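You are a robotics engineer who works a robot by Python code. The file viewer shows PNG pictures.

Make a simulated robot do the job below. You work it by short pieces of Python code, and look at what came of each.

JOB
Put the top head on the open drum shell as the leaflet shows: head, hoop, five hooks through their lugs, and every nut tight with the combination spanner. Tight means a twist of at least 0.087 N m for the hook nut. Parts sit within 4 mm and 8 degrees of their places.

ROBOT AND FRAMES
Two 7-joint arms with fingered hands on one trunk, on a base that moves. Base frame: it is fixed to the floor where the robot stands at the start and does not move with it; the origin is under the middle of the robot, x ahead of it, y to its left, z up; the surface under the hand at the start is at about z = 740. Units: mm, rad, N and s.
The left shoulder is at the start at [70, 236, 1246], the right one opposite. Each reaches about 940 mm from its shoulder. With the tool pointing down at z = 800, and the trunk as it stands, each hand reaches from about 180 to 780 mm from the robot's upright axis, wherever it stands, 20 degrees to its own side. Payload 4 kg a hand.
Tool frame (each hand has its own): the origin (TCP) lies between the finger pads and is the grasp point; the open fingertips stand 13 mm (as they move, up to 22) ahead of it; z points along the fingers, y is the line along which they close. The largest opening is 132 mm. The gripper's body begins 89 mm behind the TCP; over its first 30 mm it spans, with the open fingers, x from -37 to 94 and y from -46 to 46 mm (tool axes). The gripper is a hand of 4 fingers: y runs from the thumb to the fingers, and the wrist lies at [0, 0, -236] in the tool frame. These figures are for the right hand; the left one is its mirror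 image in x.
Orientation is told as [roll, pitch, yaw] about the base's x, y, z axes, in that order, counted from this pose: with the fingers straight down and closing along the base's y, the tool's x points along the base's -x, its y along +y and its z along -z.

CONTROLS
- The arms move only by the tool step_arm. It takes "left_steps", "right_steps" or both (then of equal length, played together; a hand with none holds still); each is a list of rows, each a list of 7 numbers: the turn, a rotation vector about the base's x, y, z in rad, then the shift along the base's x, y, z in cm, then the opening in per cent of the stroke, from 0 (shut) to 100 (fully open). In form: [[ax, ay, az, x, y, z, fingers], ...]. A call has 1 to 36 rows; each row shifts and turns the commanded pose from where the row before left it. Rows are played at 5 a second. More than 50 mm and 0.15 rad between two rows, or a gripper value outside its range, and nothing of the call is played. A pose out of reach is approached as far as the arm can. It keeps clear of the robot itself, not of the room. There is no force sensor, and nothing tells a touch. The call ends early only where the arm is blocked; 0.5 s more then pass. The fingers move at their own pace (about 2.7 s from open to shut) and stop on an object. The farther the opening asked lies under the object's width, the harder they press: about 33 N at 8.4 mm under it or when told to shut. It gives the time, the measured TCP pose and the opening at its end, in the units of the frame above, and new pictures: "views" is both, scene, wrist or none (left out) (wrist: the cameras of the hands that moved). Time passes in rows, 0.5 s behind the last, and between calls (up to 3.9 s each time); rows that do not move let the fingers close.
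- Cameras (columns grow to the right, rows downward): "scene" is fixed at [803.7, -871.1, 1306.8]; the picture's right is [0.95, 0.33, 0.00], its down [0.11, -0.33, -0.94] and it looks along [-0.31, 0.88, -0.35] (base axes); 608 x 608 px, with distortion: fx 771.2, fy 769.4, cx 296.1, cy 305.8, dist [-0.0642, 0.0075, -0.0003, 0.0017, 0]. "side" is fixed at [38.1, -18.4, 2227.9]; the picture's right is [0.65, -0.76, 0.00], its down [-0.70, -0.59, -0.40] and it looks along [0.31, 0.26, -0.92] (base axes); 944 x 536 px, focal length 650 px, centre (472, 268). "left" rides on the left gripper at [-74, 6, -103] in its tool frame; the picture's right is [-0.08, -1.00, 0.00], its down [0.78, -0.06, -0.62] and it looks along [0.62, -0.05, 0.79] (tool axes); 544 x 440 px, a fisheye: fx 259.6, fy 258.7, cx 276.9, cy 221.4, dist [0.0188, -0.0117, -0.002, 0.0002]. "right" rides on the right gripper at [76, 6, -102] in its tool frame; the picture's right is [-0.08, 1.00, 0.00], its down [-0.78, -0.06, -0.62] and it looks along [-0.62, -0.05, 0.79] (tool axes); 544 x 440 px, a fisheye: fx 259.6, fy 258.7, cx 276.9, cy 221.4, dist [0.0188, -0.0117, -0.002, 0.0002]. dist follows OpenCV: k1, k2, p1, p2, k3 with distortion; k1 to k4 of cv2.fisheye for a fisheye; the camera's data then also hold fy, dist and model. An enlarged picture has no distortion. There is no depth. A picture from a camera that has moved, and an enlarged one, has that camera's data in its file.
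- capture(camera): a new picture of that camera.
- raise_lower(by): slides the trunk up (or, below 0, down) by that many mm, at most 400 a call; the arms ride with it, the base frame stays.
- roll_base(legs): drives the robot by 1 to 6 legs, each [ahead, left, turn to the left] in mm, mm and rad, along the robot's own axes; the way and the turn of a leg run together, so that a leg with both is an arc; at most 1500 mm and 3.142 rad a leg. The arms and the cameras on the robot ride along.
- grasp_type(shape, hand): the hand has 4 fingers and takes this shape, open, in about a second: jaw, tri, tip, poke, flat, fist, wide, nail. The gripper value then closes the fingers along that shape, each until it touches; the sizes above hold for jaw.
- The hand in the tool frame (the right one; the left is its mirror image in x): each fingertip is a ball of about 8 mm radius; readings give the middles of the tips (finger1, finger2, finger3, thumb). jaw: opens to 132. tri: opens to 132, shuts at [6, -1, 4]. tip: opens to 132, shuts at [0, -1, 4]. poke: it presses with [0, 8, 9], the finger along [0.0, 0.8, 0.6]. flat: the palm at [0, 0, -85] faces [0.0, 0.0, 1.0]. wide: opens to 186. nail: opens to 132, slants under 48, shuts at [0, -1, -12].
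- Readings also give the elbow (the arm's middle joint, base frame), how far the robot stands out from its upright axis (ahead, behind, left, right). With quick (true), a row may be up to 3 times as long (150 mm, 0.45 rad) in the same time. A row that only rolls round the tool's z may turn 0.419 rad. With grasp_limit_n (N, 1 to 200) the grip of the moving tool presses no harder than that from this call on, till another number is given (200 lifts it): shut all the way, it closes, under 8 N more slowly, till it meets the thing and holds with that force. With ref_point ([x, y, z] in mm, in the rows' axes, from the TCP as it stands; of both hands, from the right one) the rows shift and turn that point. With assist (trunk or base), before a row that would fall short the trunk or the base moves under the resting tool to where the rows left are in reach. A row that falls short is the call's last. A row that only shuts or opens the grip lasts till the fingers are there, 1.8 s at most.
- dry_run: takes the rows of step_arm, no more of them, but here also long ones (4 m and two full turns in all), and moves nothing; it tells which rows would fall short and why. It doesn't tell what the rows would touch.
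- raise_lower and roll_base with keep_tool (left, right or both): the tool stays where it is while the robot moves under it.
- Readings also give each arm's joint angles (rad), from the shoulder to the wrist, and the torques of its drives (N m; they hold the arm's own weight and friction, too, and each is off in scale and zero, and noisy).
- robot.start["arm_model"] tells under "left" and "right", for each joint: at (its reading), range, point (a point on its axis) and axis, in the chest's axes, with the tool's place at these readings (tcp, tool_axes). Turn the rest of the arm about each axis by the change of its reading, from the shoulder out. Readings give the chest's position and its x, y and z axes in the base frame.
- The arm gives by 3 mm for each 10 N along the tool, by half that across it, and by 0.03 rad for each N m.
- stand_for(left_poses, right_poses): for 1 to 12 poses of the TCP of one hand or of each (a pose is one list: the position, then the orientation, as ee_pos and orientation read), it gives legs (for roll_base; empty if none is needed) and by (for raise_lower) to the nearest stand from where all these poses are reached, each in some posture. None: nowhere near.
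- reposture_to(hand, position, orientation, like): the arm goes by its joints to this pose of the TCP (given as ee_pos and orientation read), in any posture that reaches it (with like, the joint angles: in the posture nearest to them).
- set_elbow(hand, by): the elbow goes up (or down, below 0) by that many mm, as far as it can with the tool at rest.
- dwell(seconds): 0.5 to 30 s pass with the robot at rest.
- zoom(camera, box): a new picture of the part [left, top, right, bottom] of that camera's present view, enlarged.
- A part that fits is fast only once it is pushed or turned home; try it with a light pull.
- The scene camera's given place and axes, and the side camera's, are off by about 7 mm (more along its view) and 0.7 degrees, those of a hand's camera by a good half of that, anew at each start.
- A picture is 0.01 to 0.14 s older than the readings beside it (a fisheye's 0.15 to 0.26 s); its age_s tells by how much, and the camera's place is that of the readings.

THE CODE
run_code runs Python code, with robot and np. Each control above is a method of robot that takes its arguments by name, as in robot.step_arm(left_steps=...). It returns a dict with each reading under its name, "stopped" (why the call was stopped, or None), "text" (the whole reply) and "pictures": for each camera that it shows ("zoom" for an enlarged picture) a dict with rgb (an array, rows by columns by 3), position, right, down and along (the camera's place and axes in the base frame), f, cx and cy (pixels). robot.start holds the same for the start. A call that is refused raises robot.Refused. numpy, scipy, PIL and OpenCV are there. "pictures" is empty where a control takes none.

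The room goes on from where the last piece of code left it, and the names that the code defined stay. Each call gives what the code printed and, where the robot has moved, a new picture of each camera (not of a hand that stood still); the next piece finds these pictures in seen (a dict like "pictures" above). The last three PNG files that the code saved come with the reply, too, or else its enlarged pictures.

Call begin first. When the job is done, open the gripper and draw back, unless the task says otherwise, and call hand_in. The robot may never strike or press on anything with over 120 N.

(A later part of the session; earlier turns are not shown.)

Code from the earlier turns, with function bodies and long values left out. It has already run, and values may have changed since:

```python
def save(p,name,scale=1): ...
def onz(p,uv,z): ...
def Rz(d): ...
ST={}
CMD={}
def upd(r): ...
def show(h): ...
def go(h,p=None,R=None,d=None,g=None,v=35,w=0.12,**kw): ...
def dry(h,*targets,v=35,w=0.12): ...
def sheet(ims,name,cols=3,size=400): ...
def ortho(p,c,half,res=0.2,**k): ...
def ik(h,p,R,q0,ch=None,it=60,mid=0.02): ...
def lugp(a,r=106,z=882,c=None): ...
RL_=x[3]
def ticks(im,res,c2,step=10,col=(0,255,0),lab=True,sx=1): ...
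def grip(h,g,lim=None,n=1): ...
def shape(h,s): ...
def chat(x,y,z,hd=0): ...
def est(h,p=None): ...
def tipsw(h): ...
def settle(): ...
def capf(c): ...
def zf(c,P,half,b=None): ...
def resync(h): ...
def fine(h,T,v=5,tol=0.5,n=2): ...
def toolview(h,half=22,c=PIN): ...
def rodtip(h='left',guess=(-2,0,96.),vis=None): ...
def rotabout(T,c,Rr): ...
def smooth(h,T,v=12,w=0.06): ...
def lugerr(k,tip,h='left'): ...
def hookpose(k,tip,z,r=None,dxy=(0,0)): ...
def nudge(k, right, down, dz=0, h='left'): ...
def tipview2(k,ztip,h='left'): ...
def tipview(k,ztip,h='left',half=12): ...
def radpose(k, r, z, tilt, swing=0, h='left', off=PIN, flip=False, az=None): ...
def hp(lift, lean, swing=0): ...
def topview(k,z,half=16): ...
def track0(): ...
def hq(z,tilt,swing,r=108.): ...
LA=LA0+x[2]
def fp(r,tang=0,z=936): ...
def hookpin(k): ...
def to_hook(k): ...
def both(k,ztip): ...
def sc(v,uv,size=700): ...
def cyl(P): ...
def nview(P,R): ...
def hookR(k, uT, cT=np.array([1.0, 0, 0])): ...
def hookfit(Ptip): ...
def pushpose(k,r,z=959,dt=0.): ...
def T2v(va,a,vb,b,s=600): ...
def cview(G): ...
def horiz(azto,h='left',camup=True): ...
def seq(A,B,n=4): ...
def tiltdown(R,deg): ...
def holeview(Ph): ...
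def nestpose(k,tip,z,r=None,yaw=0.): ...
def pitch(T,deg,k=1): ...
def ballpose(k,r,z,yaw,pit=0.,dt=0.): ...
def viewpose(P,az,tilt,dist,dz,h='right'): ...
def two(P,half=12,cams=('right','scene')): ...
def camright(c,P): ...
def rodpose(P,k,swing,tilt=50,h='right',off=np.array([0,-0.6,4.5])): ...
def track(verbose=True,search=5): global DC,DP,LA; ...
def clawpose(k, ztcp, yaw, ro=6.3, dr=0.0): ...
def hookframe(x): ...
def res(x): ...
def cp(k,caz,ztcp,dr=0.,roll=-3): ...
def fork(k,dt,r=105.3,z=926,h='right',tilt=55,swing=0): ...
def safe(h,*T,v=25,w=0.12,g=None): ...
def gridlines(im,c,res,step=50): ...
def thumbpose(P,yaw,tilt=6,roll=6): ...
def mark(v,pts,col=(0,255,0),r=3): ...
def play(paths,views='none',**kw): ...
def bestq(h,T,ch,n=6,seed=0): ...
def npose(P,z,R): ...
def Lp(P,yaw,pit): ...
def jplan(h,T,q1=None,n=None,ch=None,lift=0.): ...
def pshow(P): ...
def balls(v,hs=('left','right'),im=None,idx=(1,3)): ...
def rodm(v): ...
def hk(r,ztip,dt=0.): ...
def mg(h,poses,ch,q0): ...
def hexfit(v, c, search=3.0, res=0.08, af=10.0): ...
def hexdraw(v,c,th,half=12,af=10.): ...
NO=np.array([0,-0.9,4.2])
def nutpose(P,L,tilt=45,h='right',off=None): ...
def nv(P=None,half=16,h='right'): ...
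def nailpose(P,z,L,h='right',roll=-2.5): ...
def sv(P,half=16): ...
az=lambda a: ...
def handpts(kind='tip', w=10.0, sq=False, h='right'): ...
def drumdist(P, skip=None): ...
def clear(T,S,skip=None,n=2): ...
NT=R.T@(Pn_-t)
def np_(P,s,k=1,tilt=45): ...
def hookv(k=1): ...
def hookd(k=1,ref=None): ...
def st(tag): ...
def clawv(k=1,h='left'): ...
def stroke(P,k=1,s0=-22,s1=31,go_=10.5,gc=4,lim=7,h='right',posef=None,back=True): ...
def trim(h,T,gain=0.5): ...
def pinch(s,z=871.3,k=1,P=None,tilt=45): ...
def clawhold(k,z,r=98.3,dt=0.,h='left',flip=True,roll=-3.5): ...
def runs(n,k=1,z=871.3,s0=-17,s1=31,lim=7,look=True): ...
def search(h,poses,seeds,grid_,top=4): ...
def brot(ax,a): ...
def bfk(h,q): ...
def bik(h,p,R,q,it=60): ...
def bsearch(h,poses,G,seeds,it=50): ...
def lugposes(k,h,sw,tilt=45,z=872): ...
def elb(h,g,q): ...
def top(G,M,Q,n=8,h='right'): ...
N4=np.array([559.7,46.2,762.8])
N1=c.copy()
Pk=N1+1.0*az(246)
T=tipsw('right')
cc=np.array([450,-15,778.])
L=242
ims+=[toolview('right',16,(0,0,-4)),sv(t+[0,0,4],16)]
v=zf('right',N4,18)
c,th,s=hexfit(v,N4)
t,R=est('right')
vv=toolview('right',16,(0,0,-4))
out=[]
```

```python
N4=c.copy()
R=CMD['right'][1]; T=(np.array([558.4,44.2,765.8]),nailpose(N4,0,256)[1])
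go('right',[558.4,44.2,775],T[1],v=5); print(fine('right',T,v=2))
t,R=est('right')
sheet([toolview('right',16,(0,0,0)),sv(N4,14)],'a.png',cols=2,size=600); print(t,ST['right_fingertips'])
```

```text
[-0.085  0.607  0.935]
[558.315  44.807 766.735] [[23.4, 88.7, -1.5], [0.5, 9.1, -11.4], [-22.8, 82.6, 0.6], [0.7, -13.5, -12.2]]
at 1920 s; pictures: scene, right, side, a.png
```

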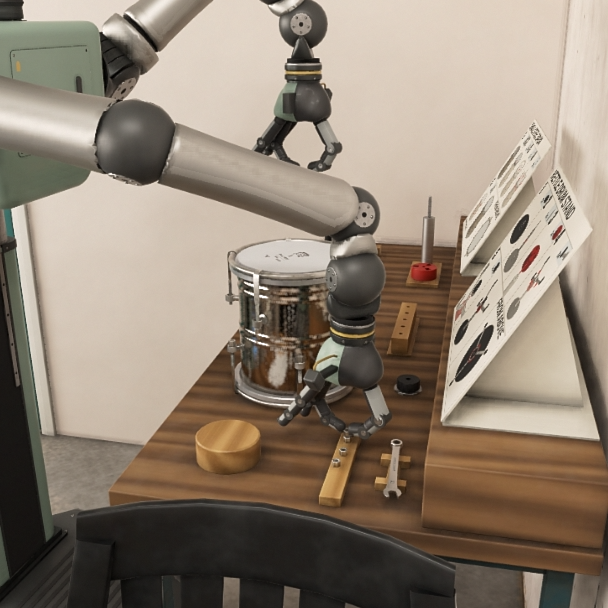

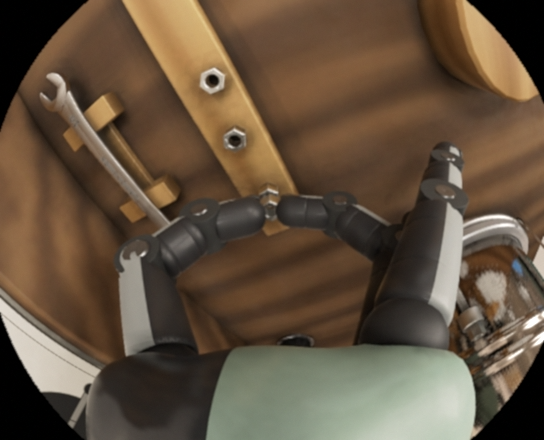

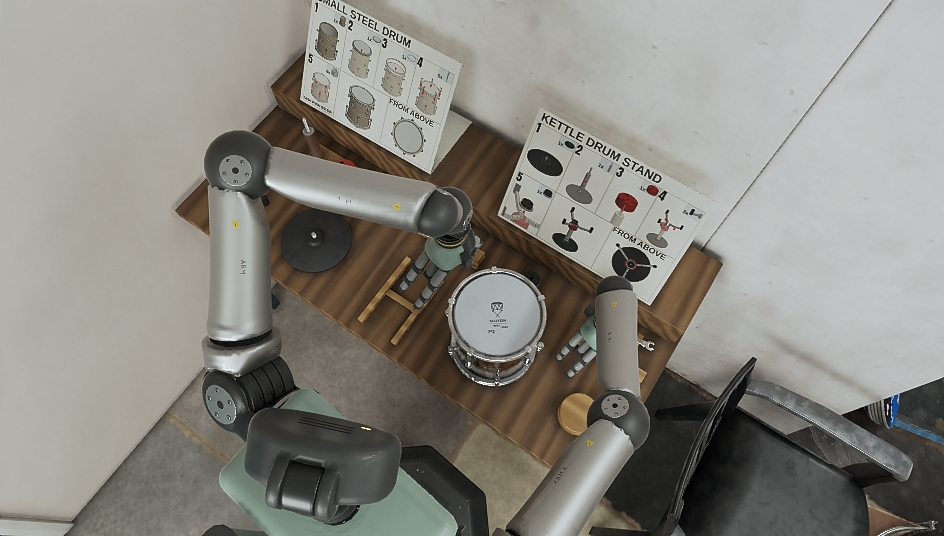

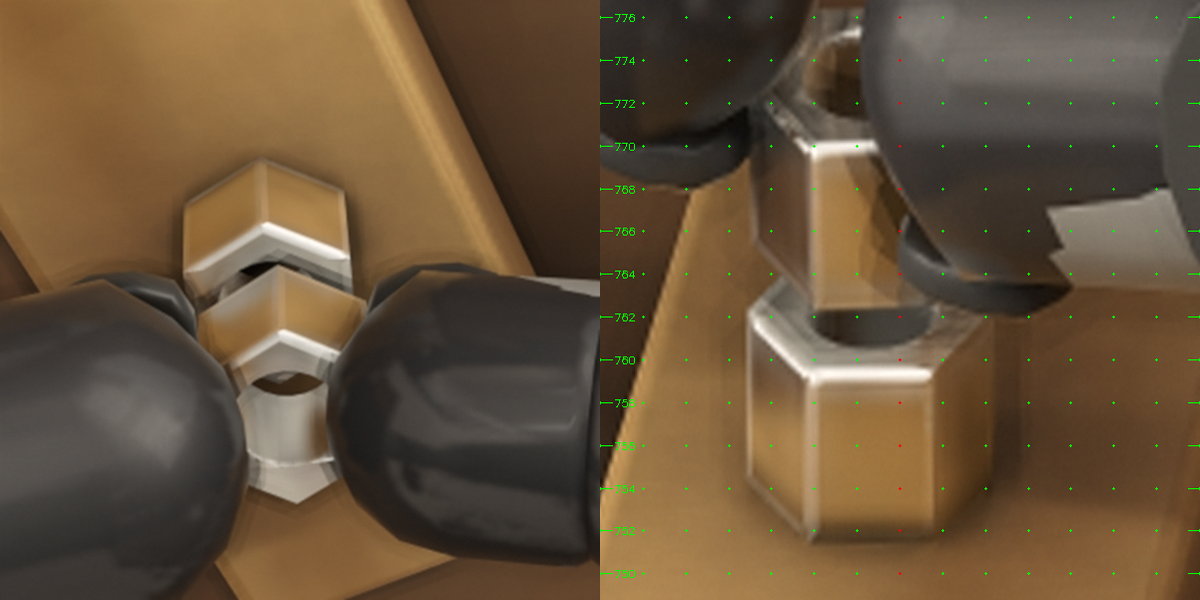

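```python
go('right',d=-1.9*az(76)+0.6*az(346),v=0.7); settle(); t,R=est('right'); print(t)
ims=[toolview('right',16,(0,0,0)),sv(N4,14)]
sheet(ims,'a.png',cols=2,size=600)
```

```text
[558.265  42.807 765.935]
at 1921 s; pictures: scene, side, a.png
```

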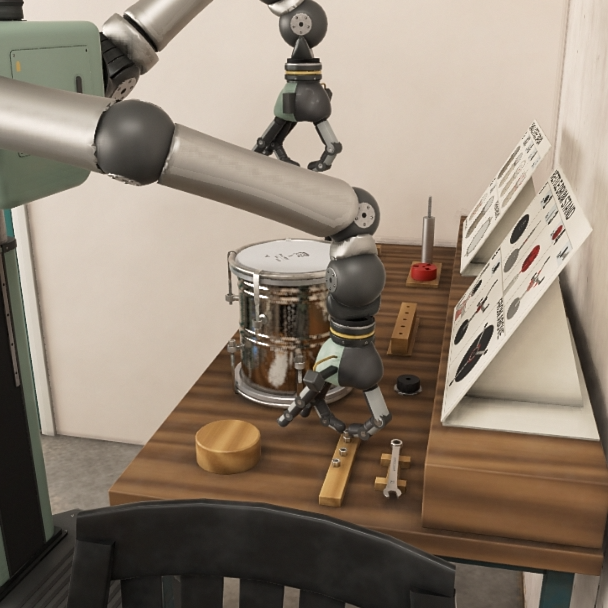

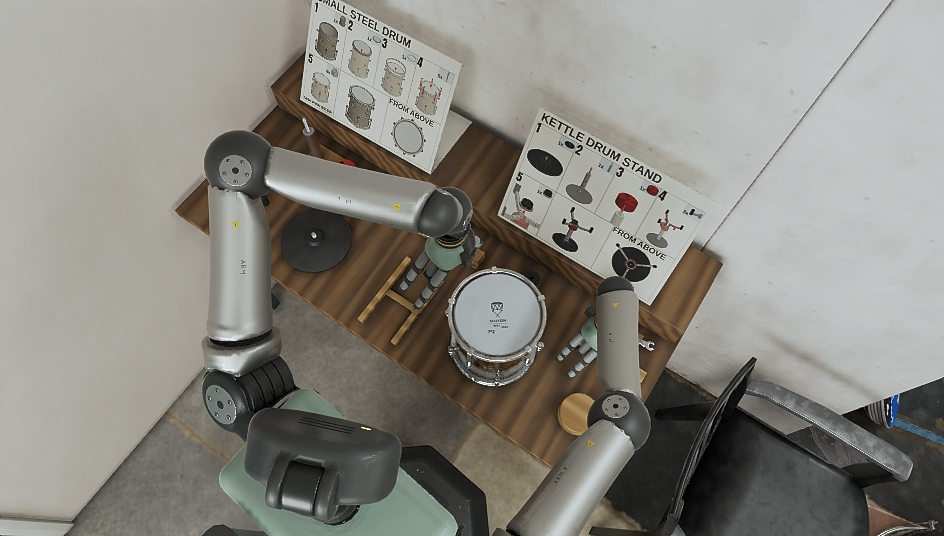

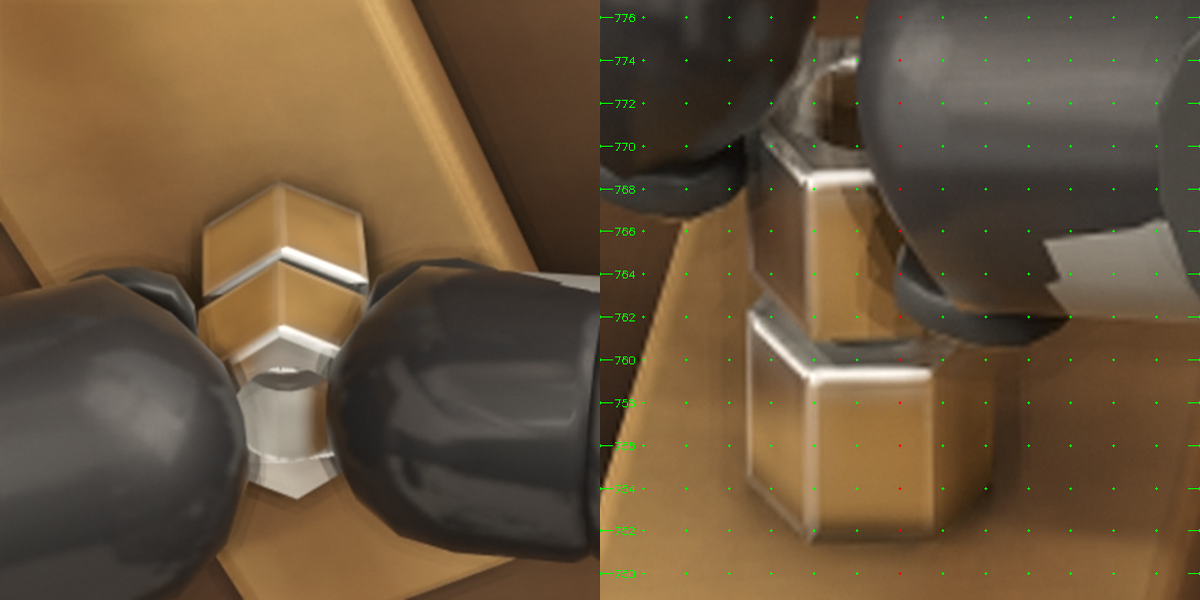

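```python
go('right',d=[0,0,-1.3],v=0.5); settle(); ims=[toolview('right',16,(0,0,0)),sv(N4,14)]
grip('right',10,n=3); settle(); ims+=[toolview('right',16,(0,0,0))]; print(ST['right_fingertips'])
go('right',d=[0,0,8],v=2); go('right',d=[0,0,20],v=6); 
v=zf('right',N4+[0,0,8],18); c,th,s=hexfit(v,N4+[0,0,8]); print(c,th,s)
ims+=[hexdraw(v,c,th),sv(N4,14)]
sheet(ims,'a.png')
```

```text
[[23.3, 99.1, -9.0], [-0.1, 14.2, -11.2], [-22.4, 102.4, -11.5], [-0.7, -16.8, -13.1]]
[559.94  47.24 770.8 ] 46.0 4.456475280493947
at 1928 s; pictures: scene, right, side, a.png
```

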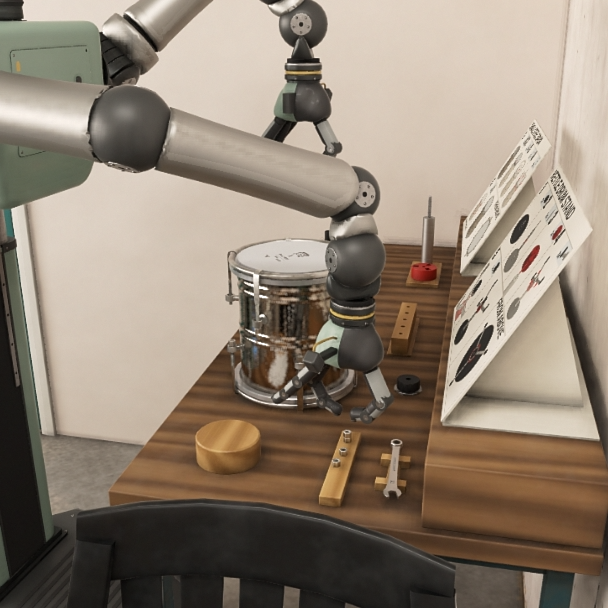

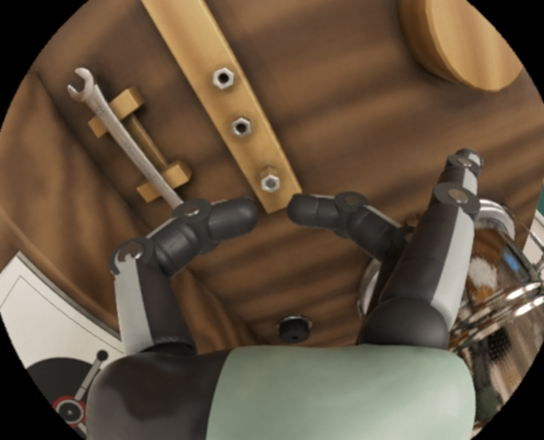

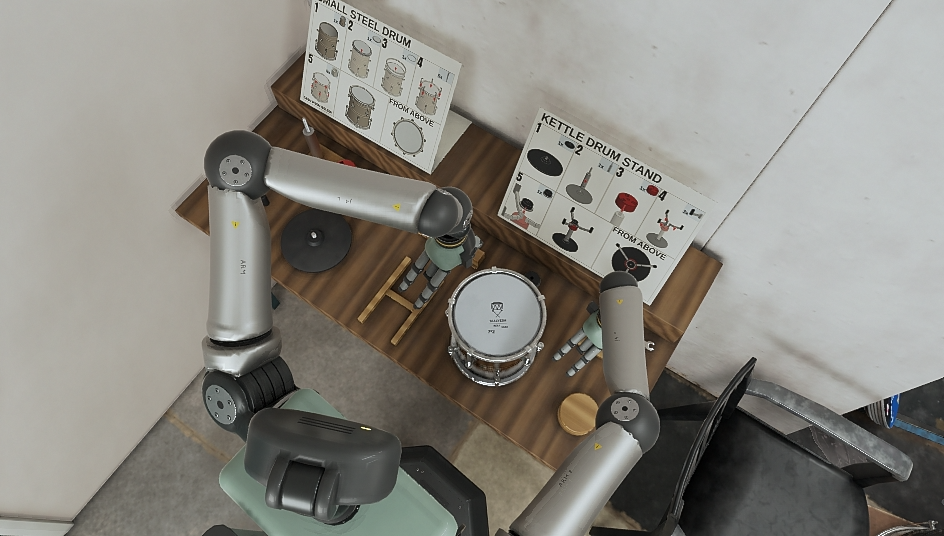

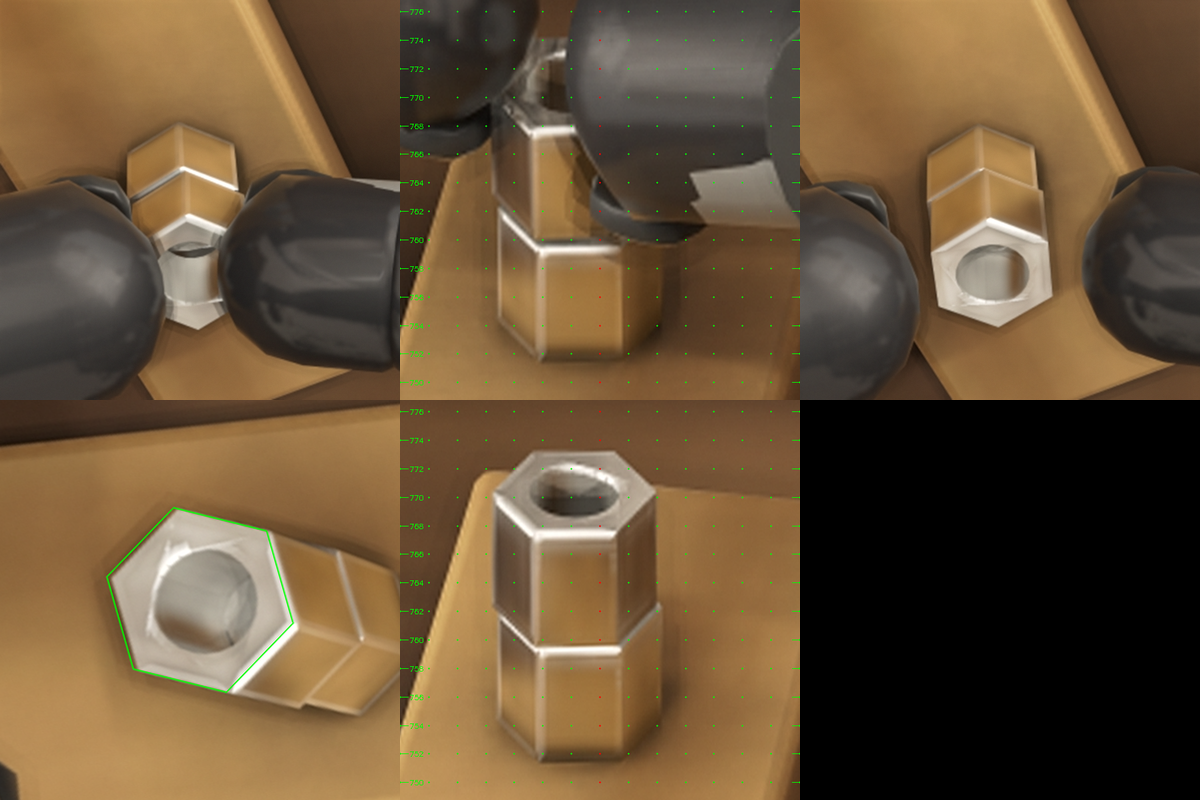

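```python
NS=np.array([559.8,46.7,762.8])
safe('right',nailpose(N4-[20,0,0],860,256),v=15)
shape('right','tip'); grip('right',12,lim=3,n=2)
safe('right',nutpose(NS+[0,0,60],257),v=15,w=0.1)
safe('right',nutpose(NS+[0,0,22],257),v=10)
print(fine('right',nutpose(NS+[0,0,14],257),v=4))
def sidev(P,half=16,L=None):
    v=zf('side',P,half+8); res=half/200
    kw={} if L is None else dict(ex=az(L+90),ey=az(L))
    return v,ticks(ortho(v,P,half,res,**kw),res,0,2,lab=False)
t,R=est('right'); print((t+R@NO).round(1),ST['right_fingertips'])
sheet([nv(NS+[0,0,8],16),sv(NS+[0,0,8],18),sidev(NS+[0,0,8],24,257)[1],capf('right')],'a.png',cols=2,size=500)
```

```text
[-0.698 -0.576  0.688]
[559.1  46.1 777.5] [[22.8, 102.0, -11.9], [-0.2, 16.2, 5.5], [-22.4, 102.4, -11.5], [-0.2, -17.8, 3.4]]
at 1941 s; pictures: scene, right, side, a.png
```

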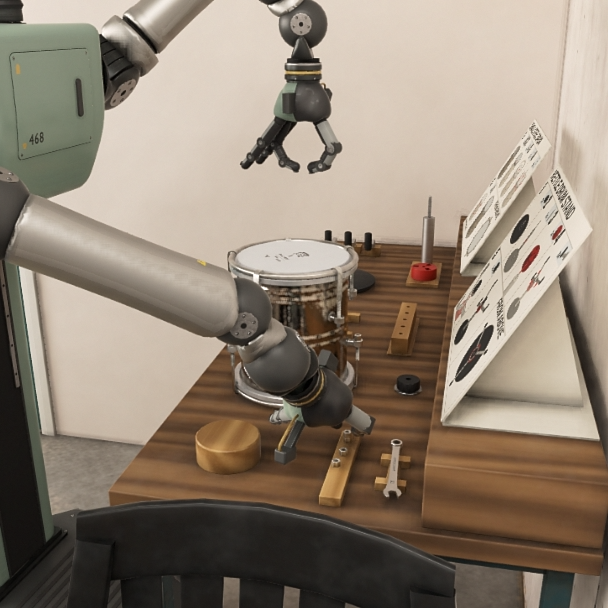

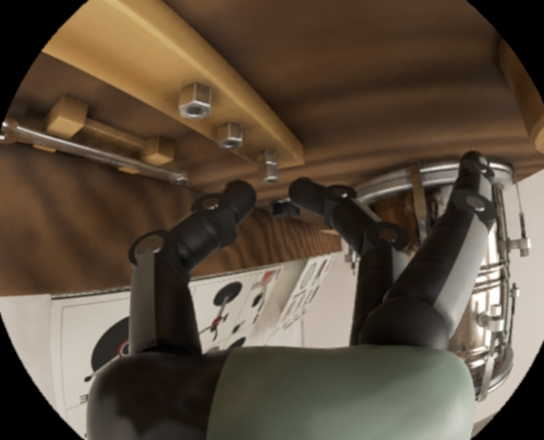

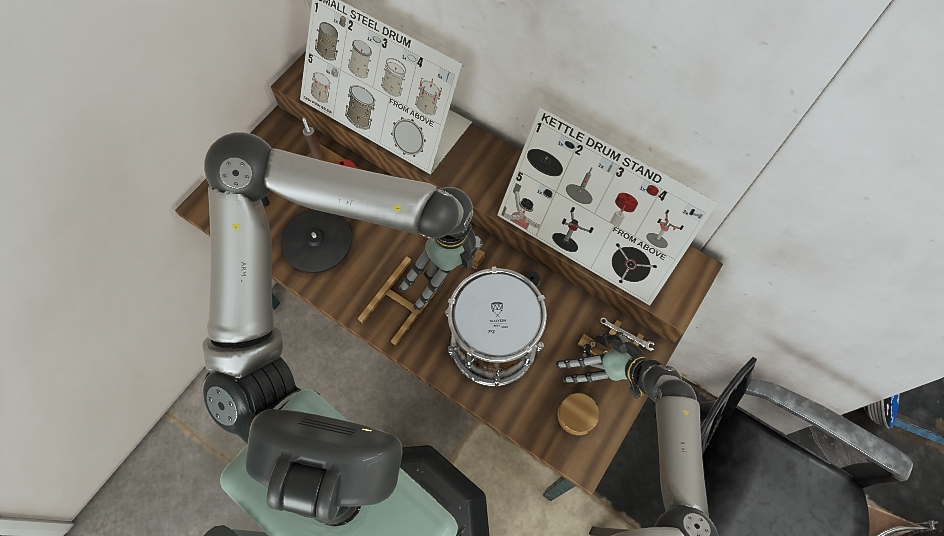

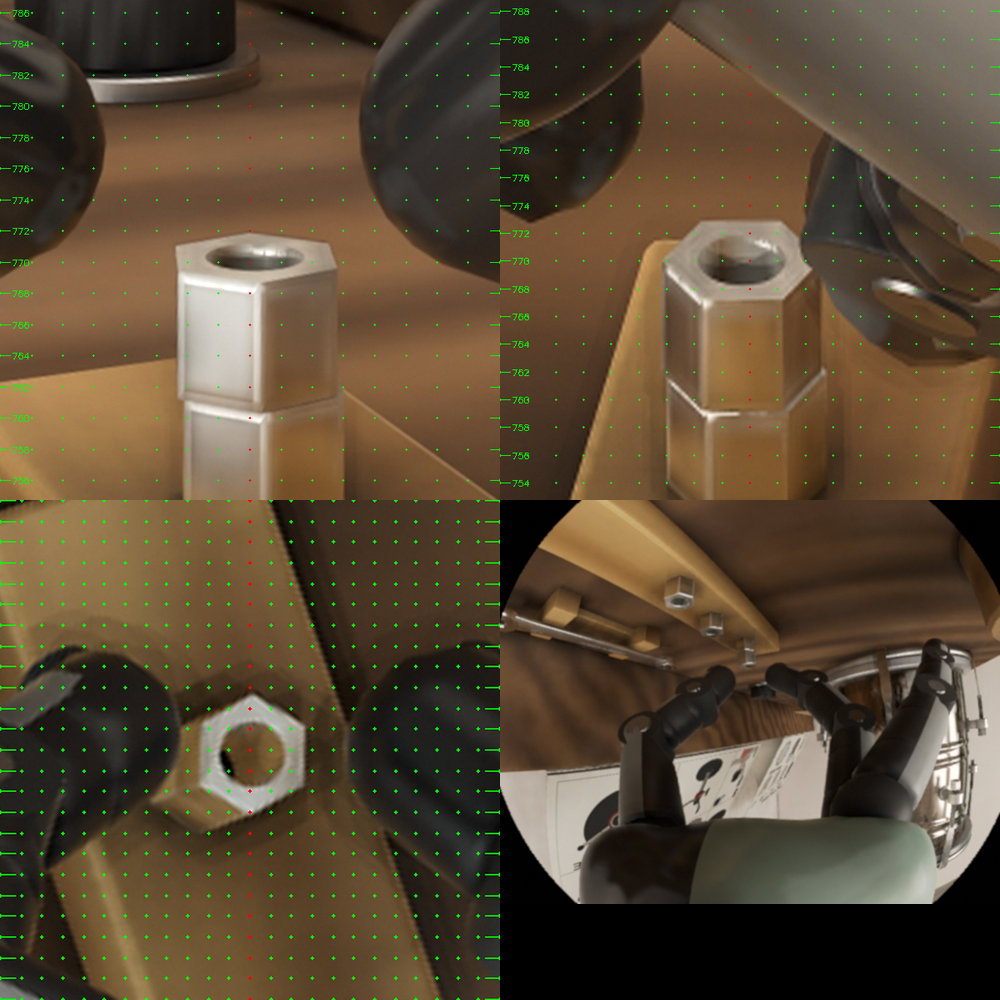

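```python
go('right',d=1.4*az(347)+0.4*az(257),v=1)
go('right',d=[0,0,-11.2],v=2.5); settle()
t,R=est('right'); print((t+R@NO).round(1))
sheet([nv(NS+[0,0,4],14),sidev(NS+[0,0,4],20,257)[1]],'a.png',cols=2,size=600)
```

```text
[560.5  45.4 766. ]
at 1943 s; pictures: scene, right, side, a.png
```

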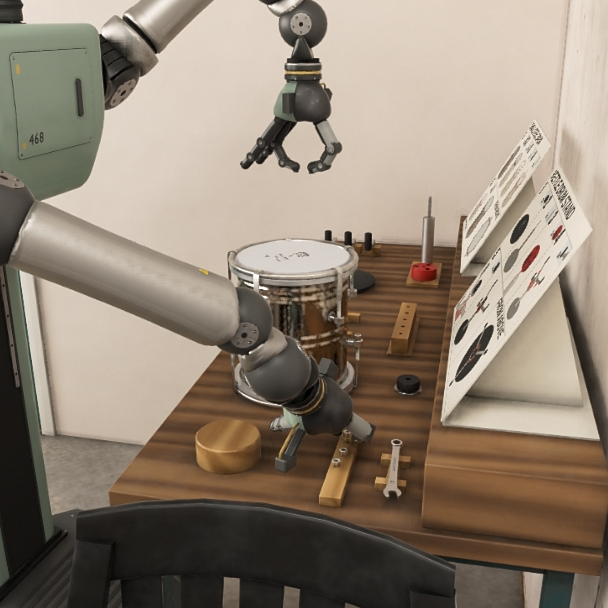

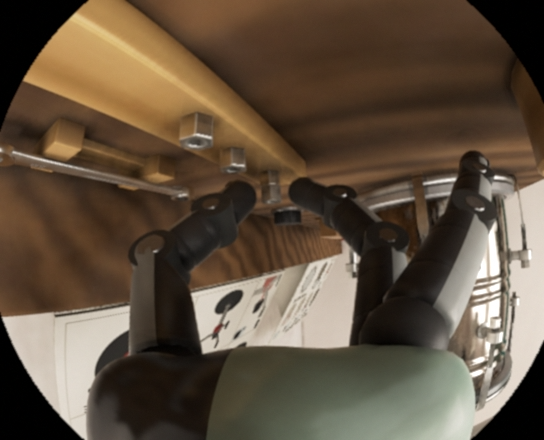

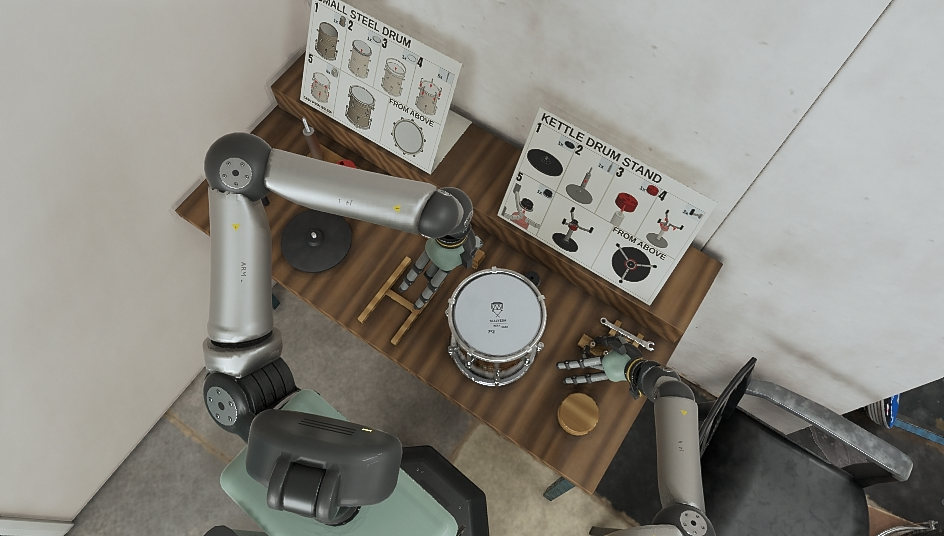

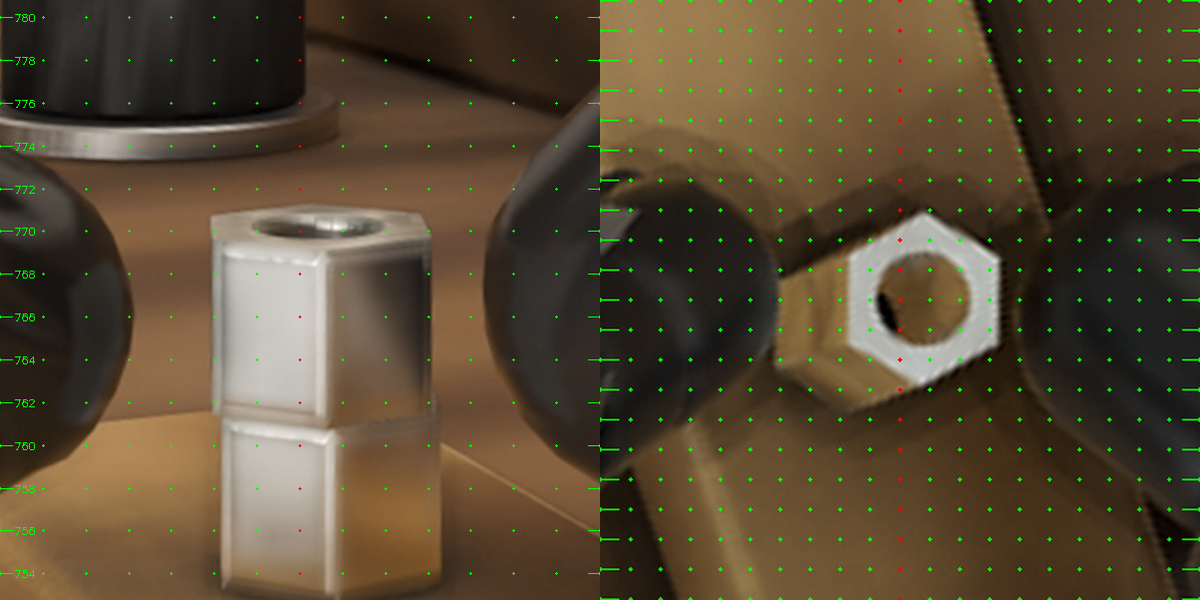

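```python
go('right',d=0.4*az(347)+[0,0,-0.5],v=0.5)
grip('right',4,lim=3,n=4); settle(); print(ST['right_fingertips'],ST['right_grip_width'])
ims=[nv(NS+[0,0,4],14),sidev(NS+[0,0,4],20,257)[1]]
go('right',d=[0,0,6],v=1.5); go('right',d=[0,0,14],v=5); settle(); t,R=est('right'); print(ST['right_fingertips'],ST['right_grip_width'])
P=t+R@NT; ims+=[nv(P,14),sidev(P,20,257)[1]]; print(P)
sheet(ims,'a.png',cols=2,size=550)
```

```text
[[23.3, 91.9, -4.4], [0.3, 10.8, 4.9], [-23.5, 92.3, -3.9], [0.4, -12.6, 2.6]] 8.1
[[23.3, 91.9, -4.4], [0.3, 10.8, 4.9], [-23.5, 92.3, -3.9], [0.4, -12.6, 2.6]] 8.1
[561.174  45.693 790.197]
at 1948 s; pictures: scene, right, side, a.png
```

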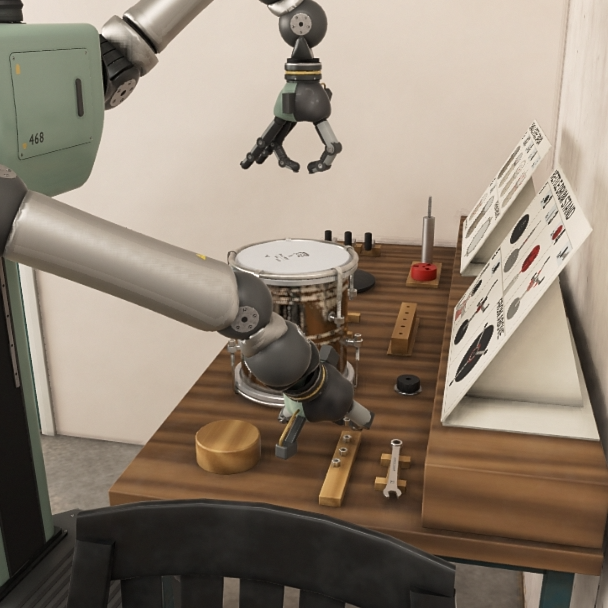

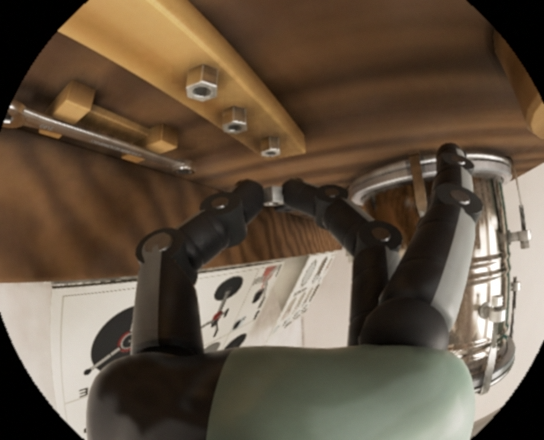

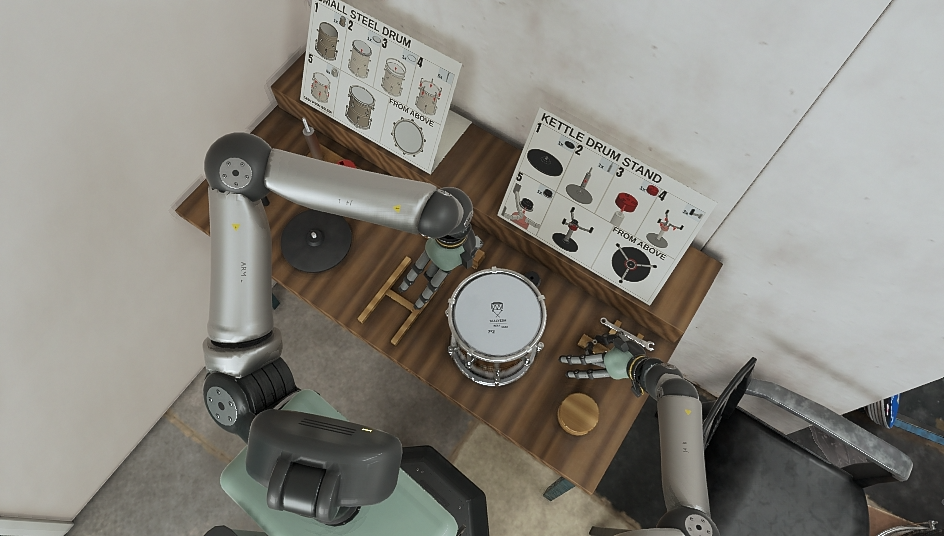

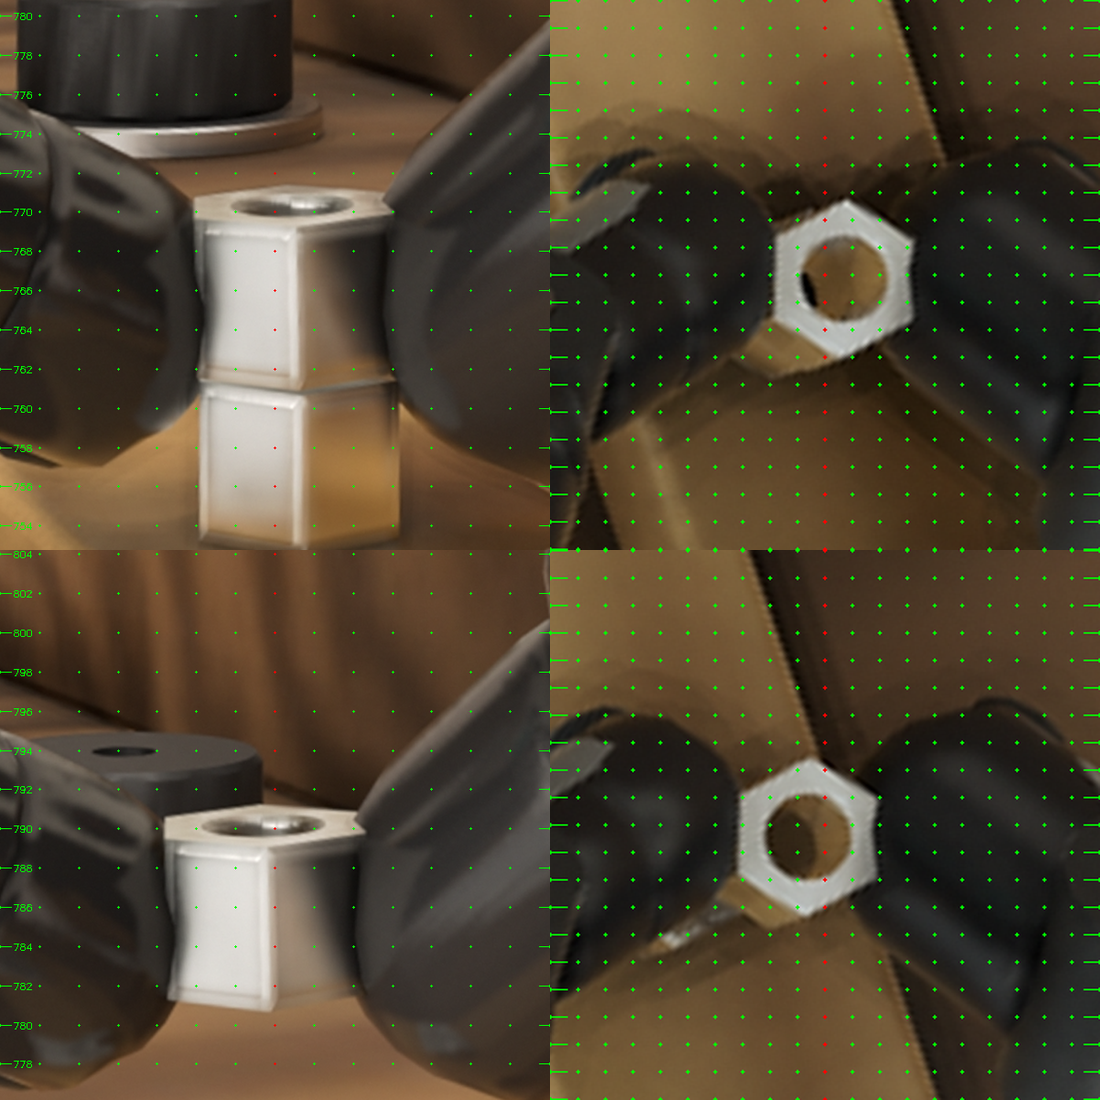

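```python
NT0=NT.copy(); NT=NT0+[0,0.55,0]
go('right',d=[0,0,40],v=10)
Tw=np_(np.array([520,50,890.]),0,1); Tw=nutpose([520,50,890.],268,off=NT)
safe('right',Tw,v=15,w=0.06)
q=np.array(ST['right_joint angles']); print(q)
for g in [(-88,159,1229,0),(-88,159,1270,0),(-40,165,1270,10),(5,165,1270,20),(55,165,1270,30)]:
    q,e,m=ik('right',*Tw,q,chat(*g),it=80); print(g,q.round(2),round(e,1),round(m,2))
for s in (-45,-30,-17,0,25):
    T=np_(lugp(LA[2],RL_,872) if s>-20 else np.array([530,100,880.]),s,2); q,e,m=ik('right',*T,q,chat(*g),it=80); print(s,q.round(2),round(e,1),round(m,2),elb('right',g,q))
S=handpts('tip',9,True)
for s in (-20,-15,0,25,30): print(s,clear(np_(lugp(LA[2],RL_,876),s,2),S,skip=2,n=3))
```

```text
[ 1.478  0.782 -1.78   1.473 -0.709  0.515 -0.691]
(-88, 159, 1229, 0) [ 1.35  0.76 -1.55  1.4  -0.9   0.47 -0.81] 0.0 0.56
(-88, 159, 1270, 0) [ 1.26  0.72 -1.52  1.33 -0.9   0.45 -0.89] 0.0 0.57
(-40, 165, 1270, 10) [ 1.05  1.13 -1.36  1.71 -0.82  0.34 -0.8 ] 0.0 0.65
(5, 165, 1270, 20) [ 0.77  1.5  -1.26  2.   -0.58  0.3  -0.73] 0.0 0.52
(55, 165, 1270, 30) [ 0.48  1.84 -1.35  2.21 -0.14  0.28 -0.71] 0.0 0.3
-45 [ 0.48  1.61 -1.08  2.06 -0.54  0.39 -0.88] 0.0 0.45 (array([ 425., -295., 1263.]), array([ 566., -103., 1113.]))
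-30 [ 0.61  1.46 -1.04  1.91 -0.9   0.51 -1.15] 0.0 0.57 (array([ 448., -275., 1225.]), array([ 615.,  -75., 1118.]))
-17 [ 1.05  1.21 -1.44  1.84 -1.    0.47 -1.2 ] 0.0 0.47 (array([ 506., -210., 1198.]), array([ 634.,   25., 1110.]))
0 [ 1.36  1.04 -1.79  1.69 -1.1   0.63 -1.45] 0.0 0.36 (array([ 546., -151., 1222.]), array([ 665.,   81., 1114.]))
25 [ 1.58  0.72 -2.12  1.49 -1.22  0.82 -1.84] 0.0 0.25 (array([ 580.,  -44., 1256.]), array([ 679.,  178., 1114.]))
-20 [(3.3, 'bead', 31), (5.8, 'shell', 31), (7.2, 'boss2', 15)]
-15 [(4.3, 'bead', 31), (6.8, 'shell', 31), (8.0, 'boss2', 15)]
0 [(7.4, 'bead', 31), (9.9, 'shell', 31), (10.4, 'boss2', 15)]
25 [(1.2, 'bead', 30), (3.7, 'shell', 30), (5.9, 'boss2', 0)]
30 [(-0.4, 'bead', 30), (2.1, 'shell', 30), (4.9, 'boss2', 0)]
at 1951 s; pictures: scene, right, side
```

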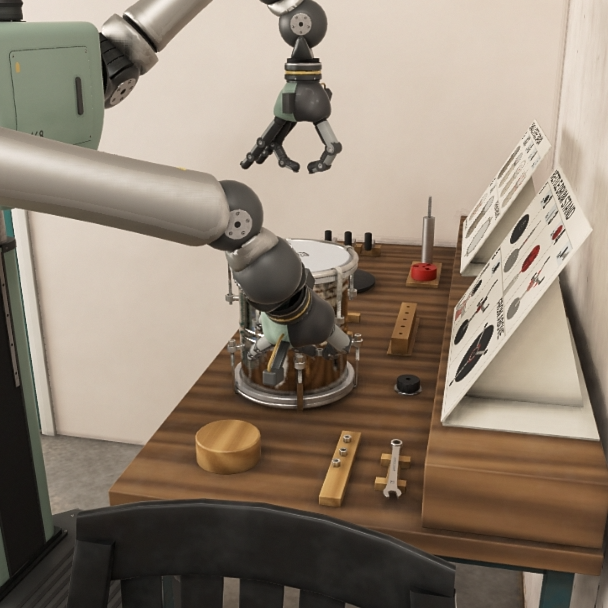

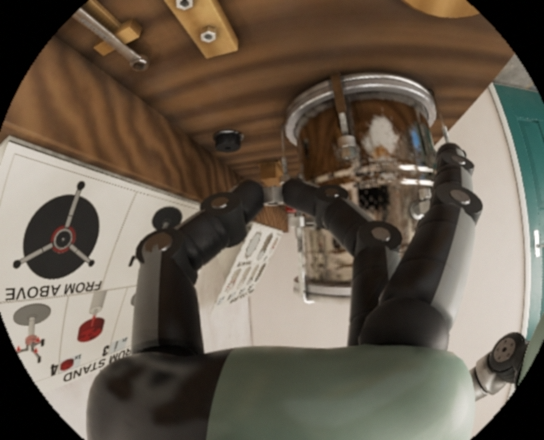

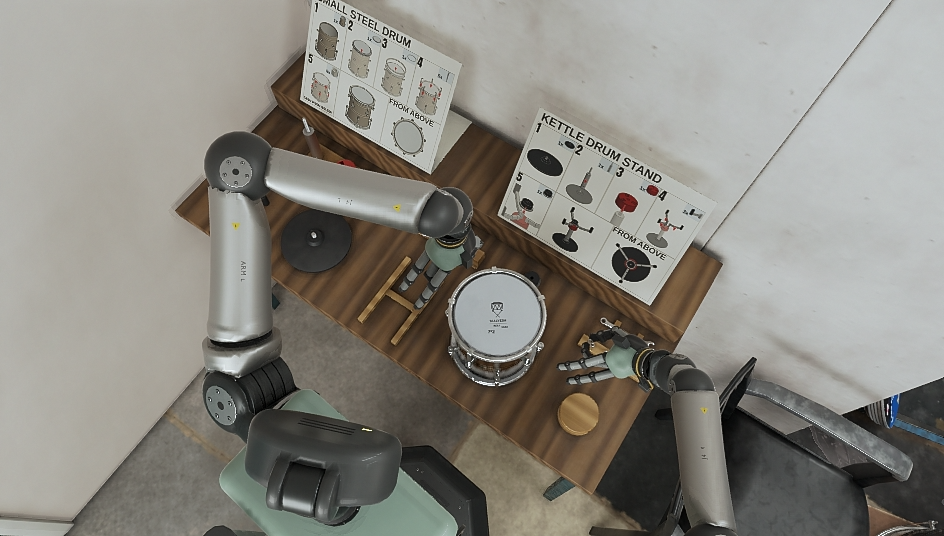

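```python
def drive(x,y,hd,keep=None,turn_first=False):
    bx,by,h0=ST['robot x, y, heading']; hd=np.radians(hd); hh=hd if turn_first else h0
    d=Rz(-np.degrees(hh))@np.array([x-bx,y-by,0]); a=[float(d[0]),float(d[1]),0.]; b=[0.,0.,float(hd-h0)]
    legs=[l for l in ([b,a] if turn_first else [a,b]) if np.hypot(l[0],l[1])>3 or abs(l[2])>0.01]
    kw={} if keep is None else dict(keep_tool=keep)
    r=upd(robot.roll_base(legs=legs,**kw)); settle(); resync('left'); resync('right')
    print('base',r['stopped'],ST['robot x, y, heading'],ST['chest position'],{k:v for k,v in r.items() if 'short' in k or 'reach' in k})
def trunk(z,keep=None):
    kw={} if keep is None else dict(keep_tool=keep)
    r=upd(robot.raise_lower(by=float(z-ST['chest position'][2]),**kw)); resync('left'); resync('right'); print('trunk',r['stopped'],ST['chest position'])
trunk(1270,'right')
drive(-10,150,15,'right'); show('right')
drive(65,145,30,'right'); show('right'); show('left')
t,R=est('right'); P=t+R@NT; sheet([nv(P,14)],'a.png',cols=1)
```

```text
trunk None [-83.0, 156.9, 1268.7]
base None [-10.3, 149.3, 0.271] [-4.2, 150.4, 1274.2] {}
right pos [517.4  46.8 887.3] ori [  0.057 -44.977  87.892] w 8.1 err [-0.897 -0.067  0.382] [0. 0. 0.] q [ 1.29   1.321 -1.768  1.925 -0.55   0.29  -0.682]
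base None [65.0, 143.8, 0.526] [68.3, 146.6, 1271.2] {}
right pos [518.5  49.1 886. ] ori [  0.172 -44.92   88.178] w 8.1 err [-0.832 -0.441 -0.401] [0. 0. 0.] q [ 1.107  1.819 -1.84   2.262 -0.333  0.195 -0.75 ]
left pos [ 400.9  536.9 1110.7] ori [ -0.115   0.229 108.117] w 15.9 err [-0.055 -0.385 -1.171] [0. 0. 0.] q [ 2.419  0.531 -2.225  1.969 -1.136  0.59  -0.449]
at 1963 s; pictures: scene, right, left, side, a.png
```

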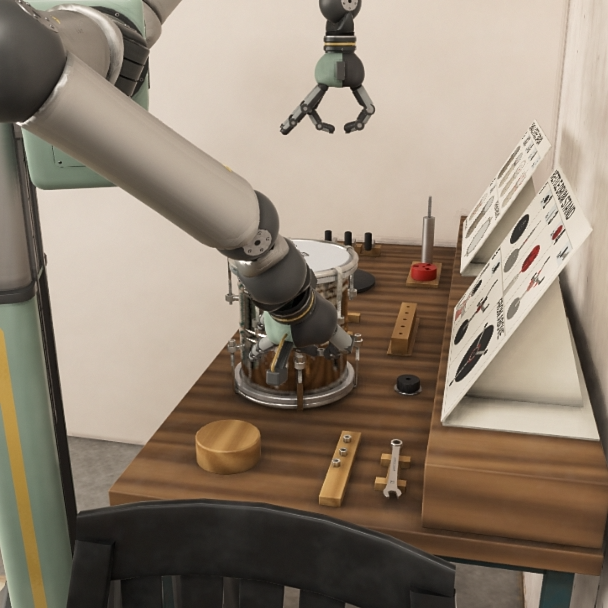

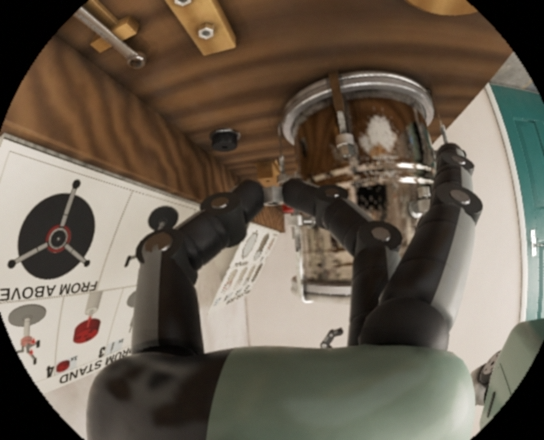

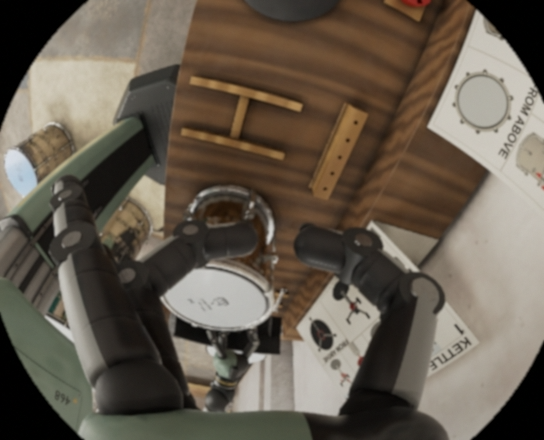

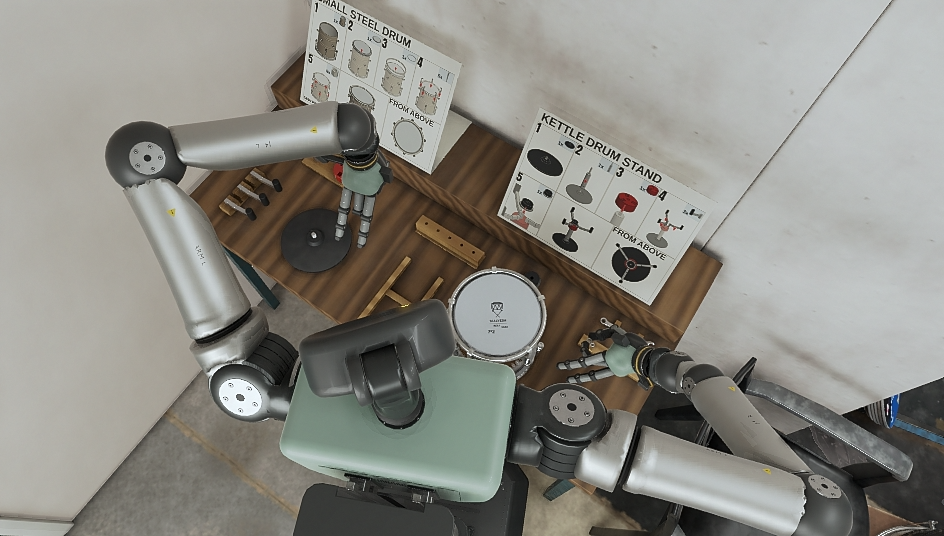

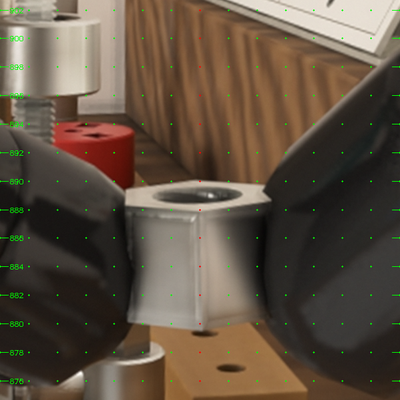

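```python
v=capf('left'); c=np.array([-100,100,0.]); save(gridlines(ortho(v,c,1300,2.9),c,2.9,200),'a.png')
print(onz(v,[[60,150],[68,135],[130,225],[145,215]],0).round(0))
R2=lugp(LA[2],RL_,872.5); print(R2)
W=[nutpose([545,85,880.],290,off=NT),np_(R2+45*az(315)+[0,0,-8],-15,2),np_(R2+[0,0,-8],-15,2),np_(R2,25,2)]
print(dry('right',*W))
S=handpts('tip',9,True)
for T in W: print(clear(T,S,skip=2,n=2), (T[0]+S[:,:3]@T[1].T)[:,0].max())
```

```text
[[-715. -268.    0.]
 [-642. -146.    0.]
 [-146. -673.    0.]
 [ -42. -540.    0.]]
[509.075 176.418 872.5  ]
every row is in reach
right fingertips at the last pose, as now bent (base frame): [[523.0, 83.0, 857.0], [507.0, 166.0, 867.0], [491.0, 86.0, 889.0], [510.0, 190.0, 869.0]]
[(69.3, 'lug1', 46), (71.8, 'bead', 46)] 602.9948298670969
[(48.8, 'low1', 46), (48.8, 'bead', 31)] 661.9653382946485
[(4.3, 'bead', 31), (6.8, 'shell', 31)] 630.1455331412538
[(1.2, 'bead', 30), (3.7, 'shell', 30)] 678.3850537510082
at 1963 s; pictures: scene, side, a.png
```

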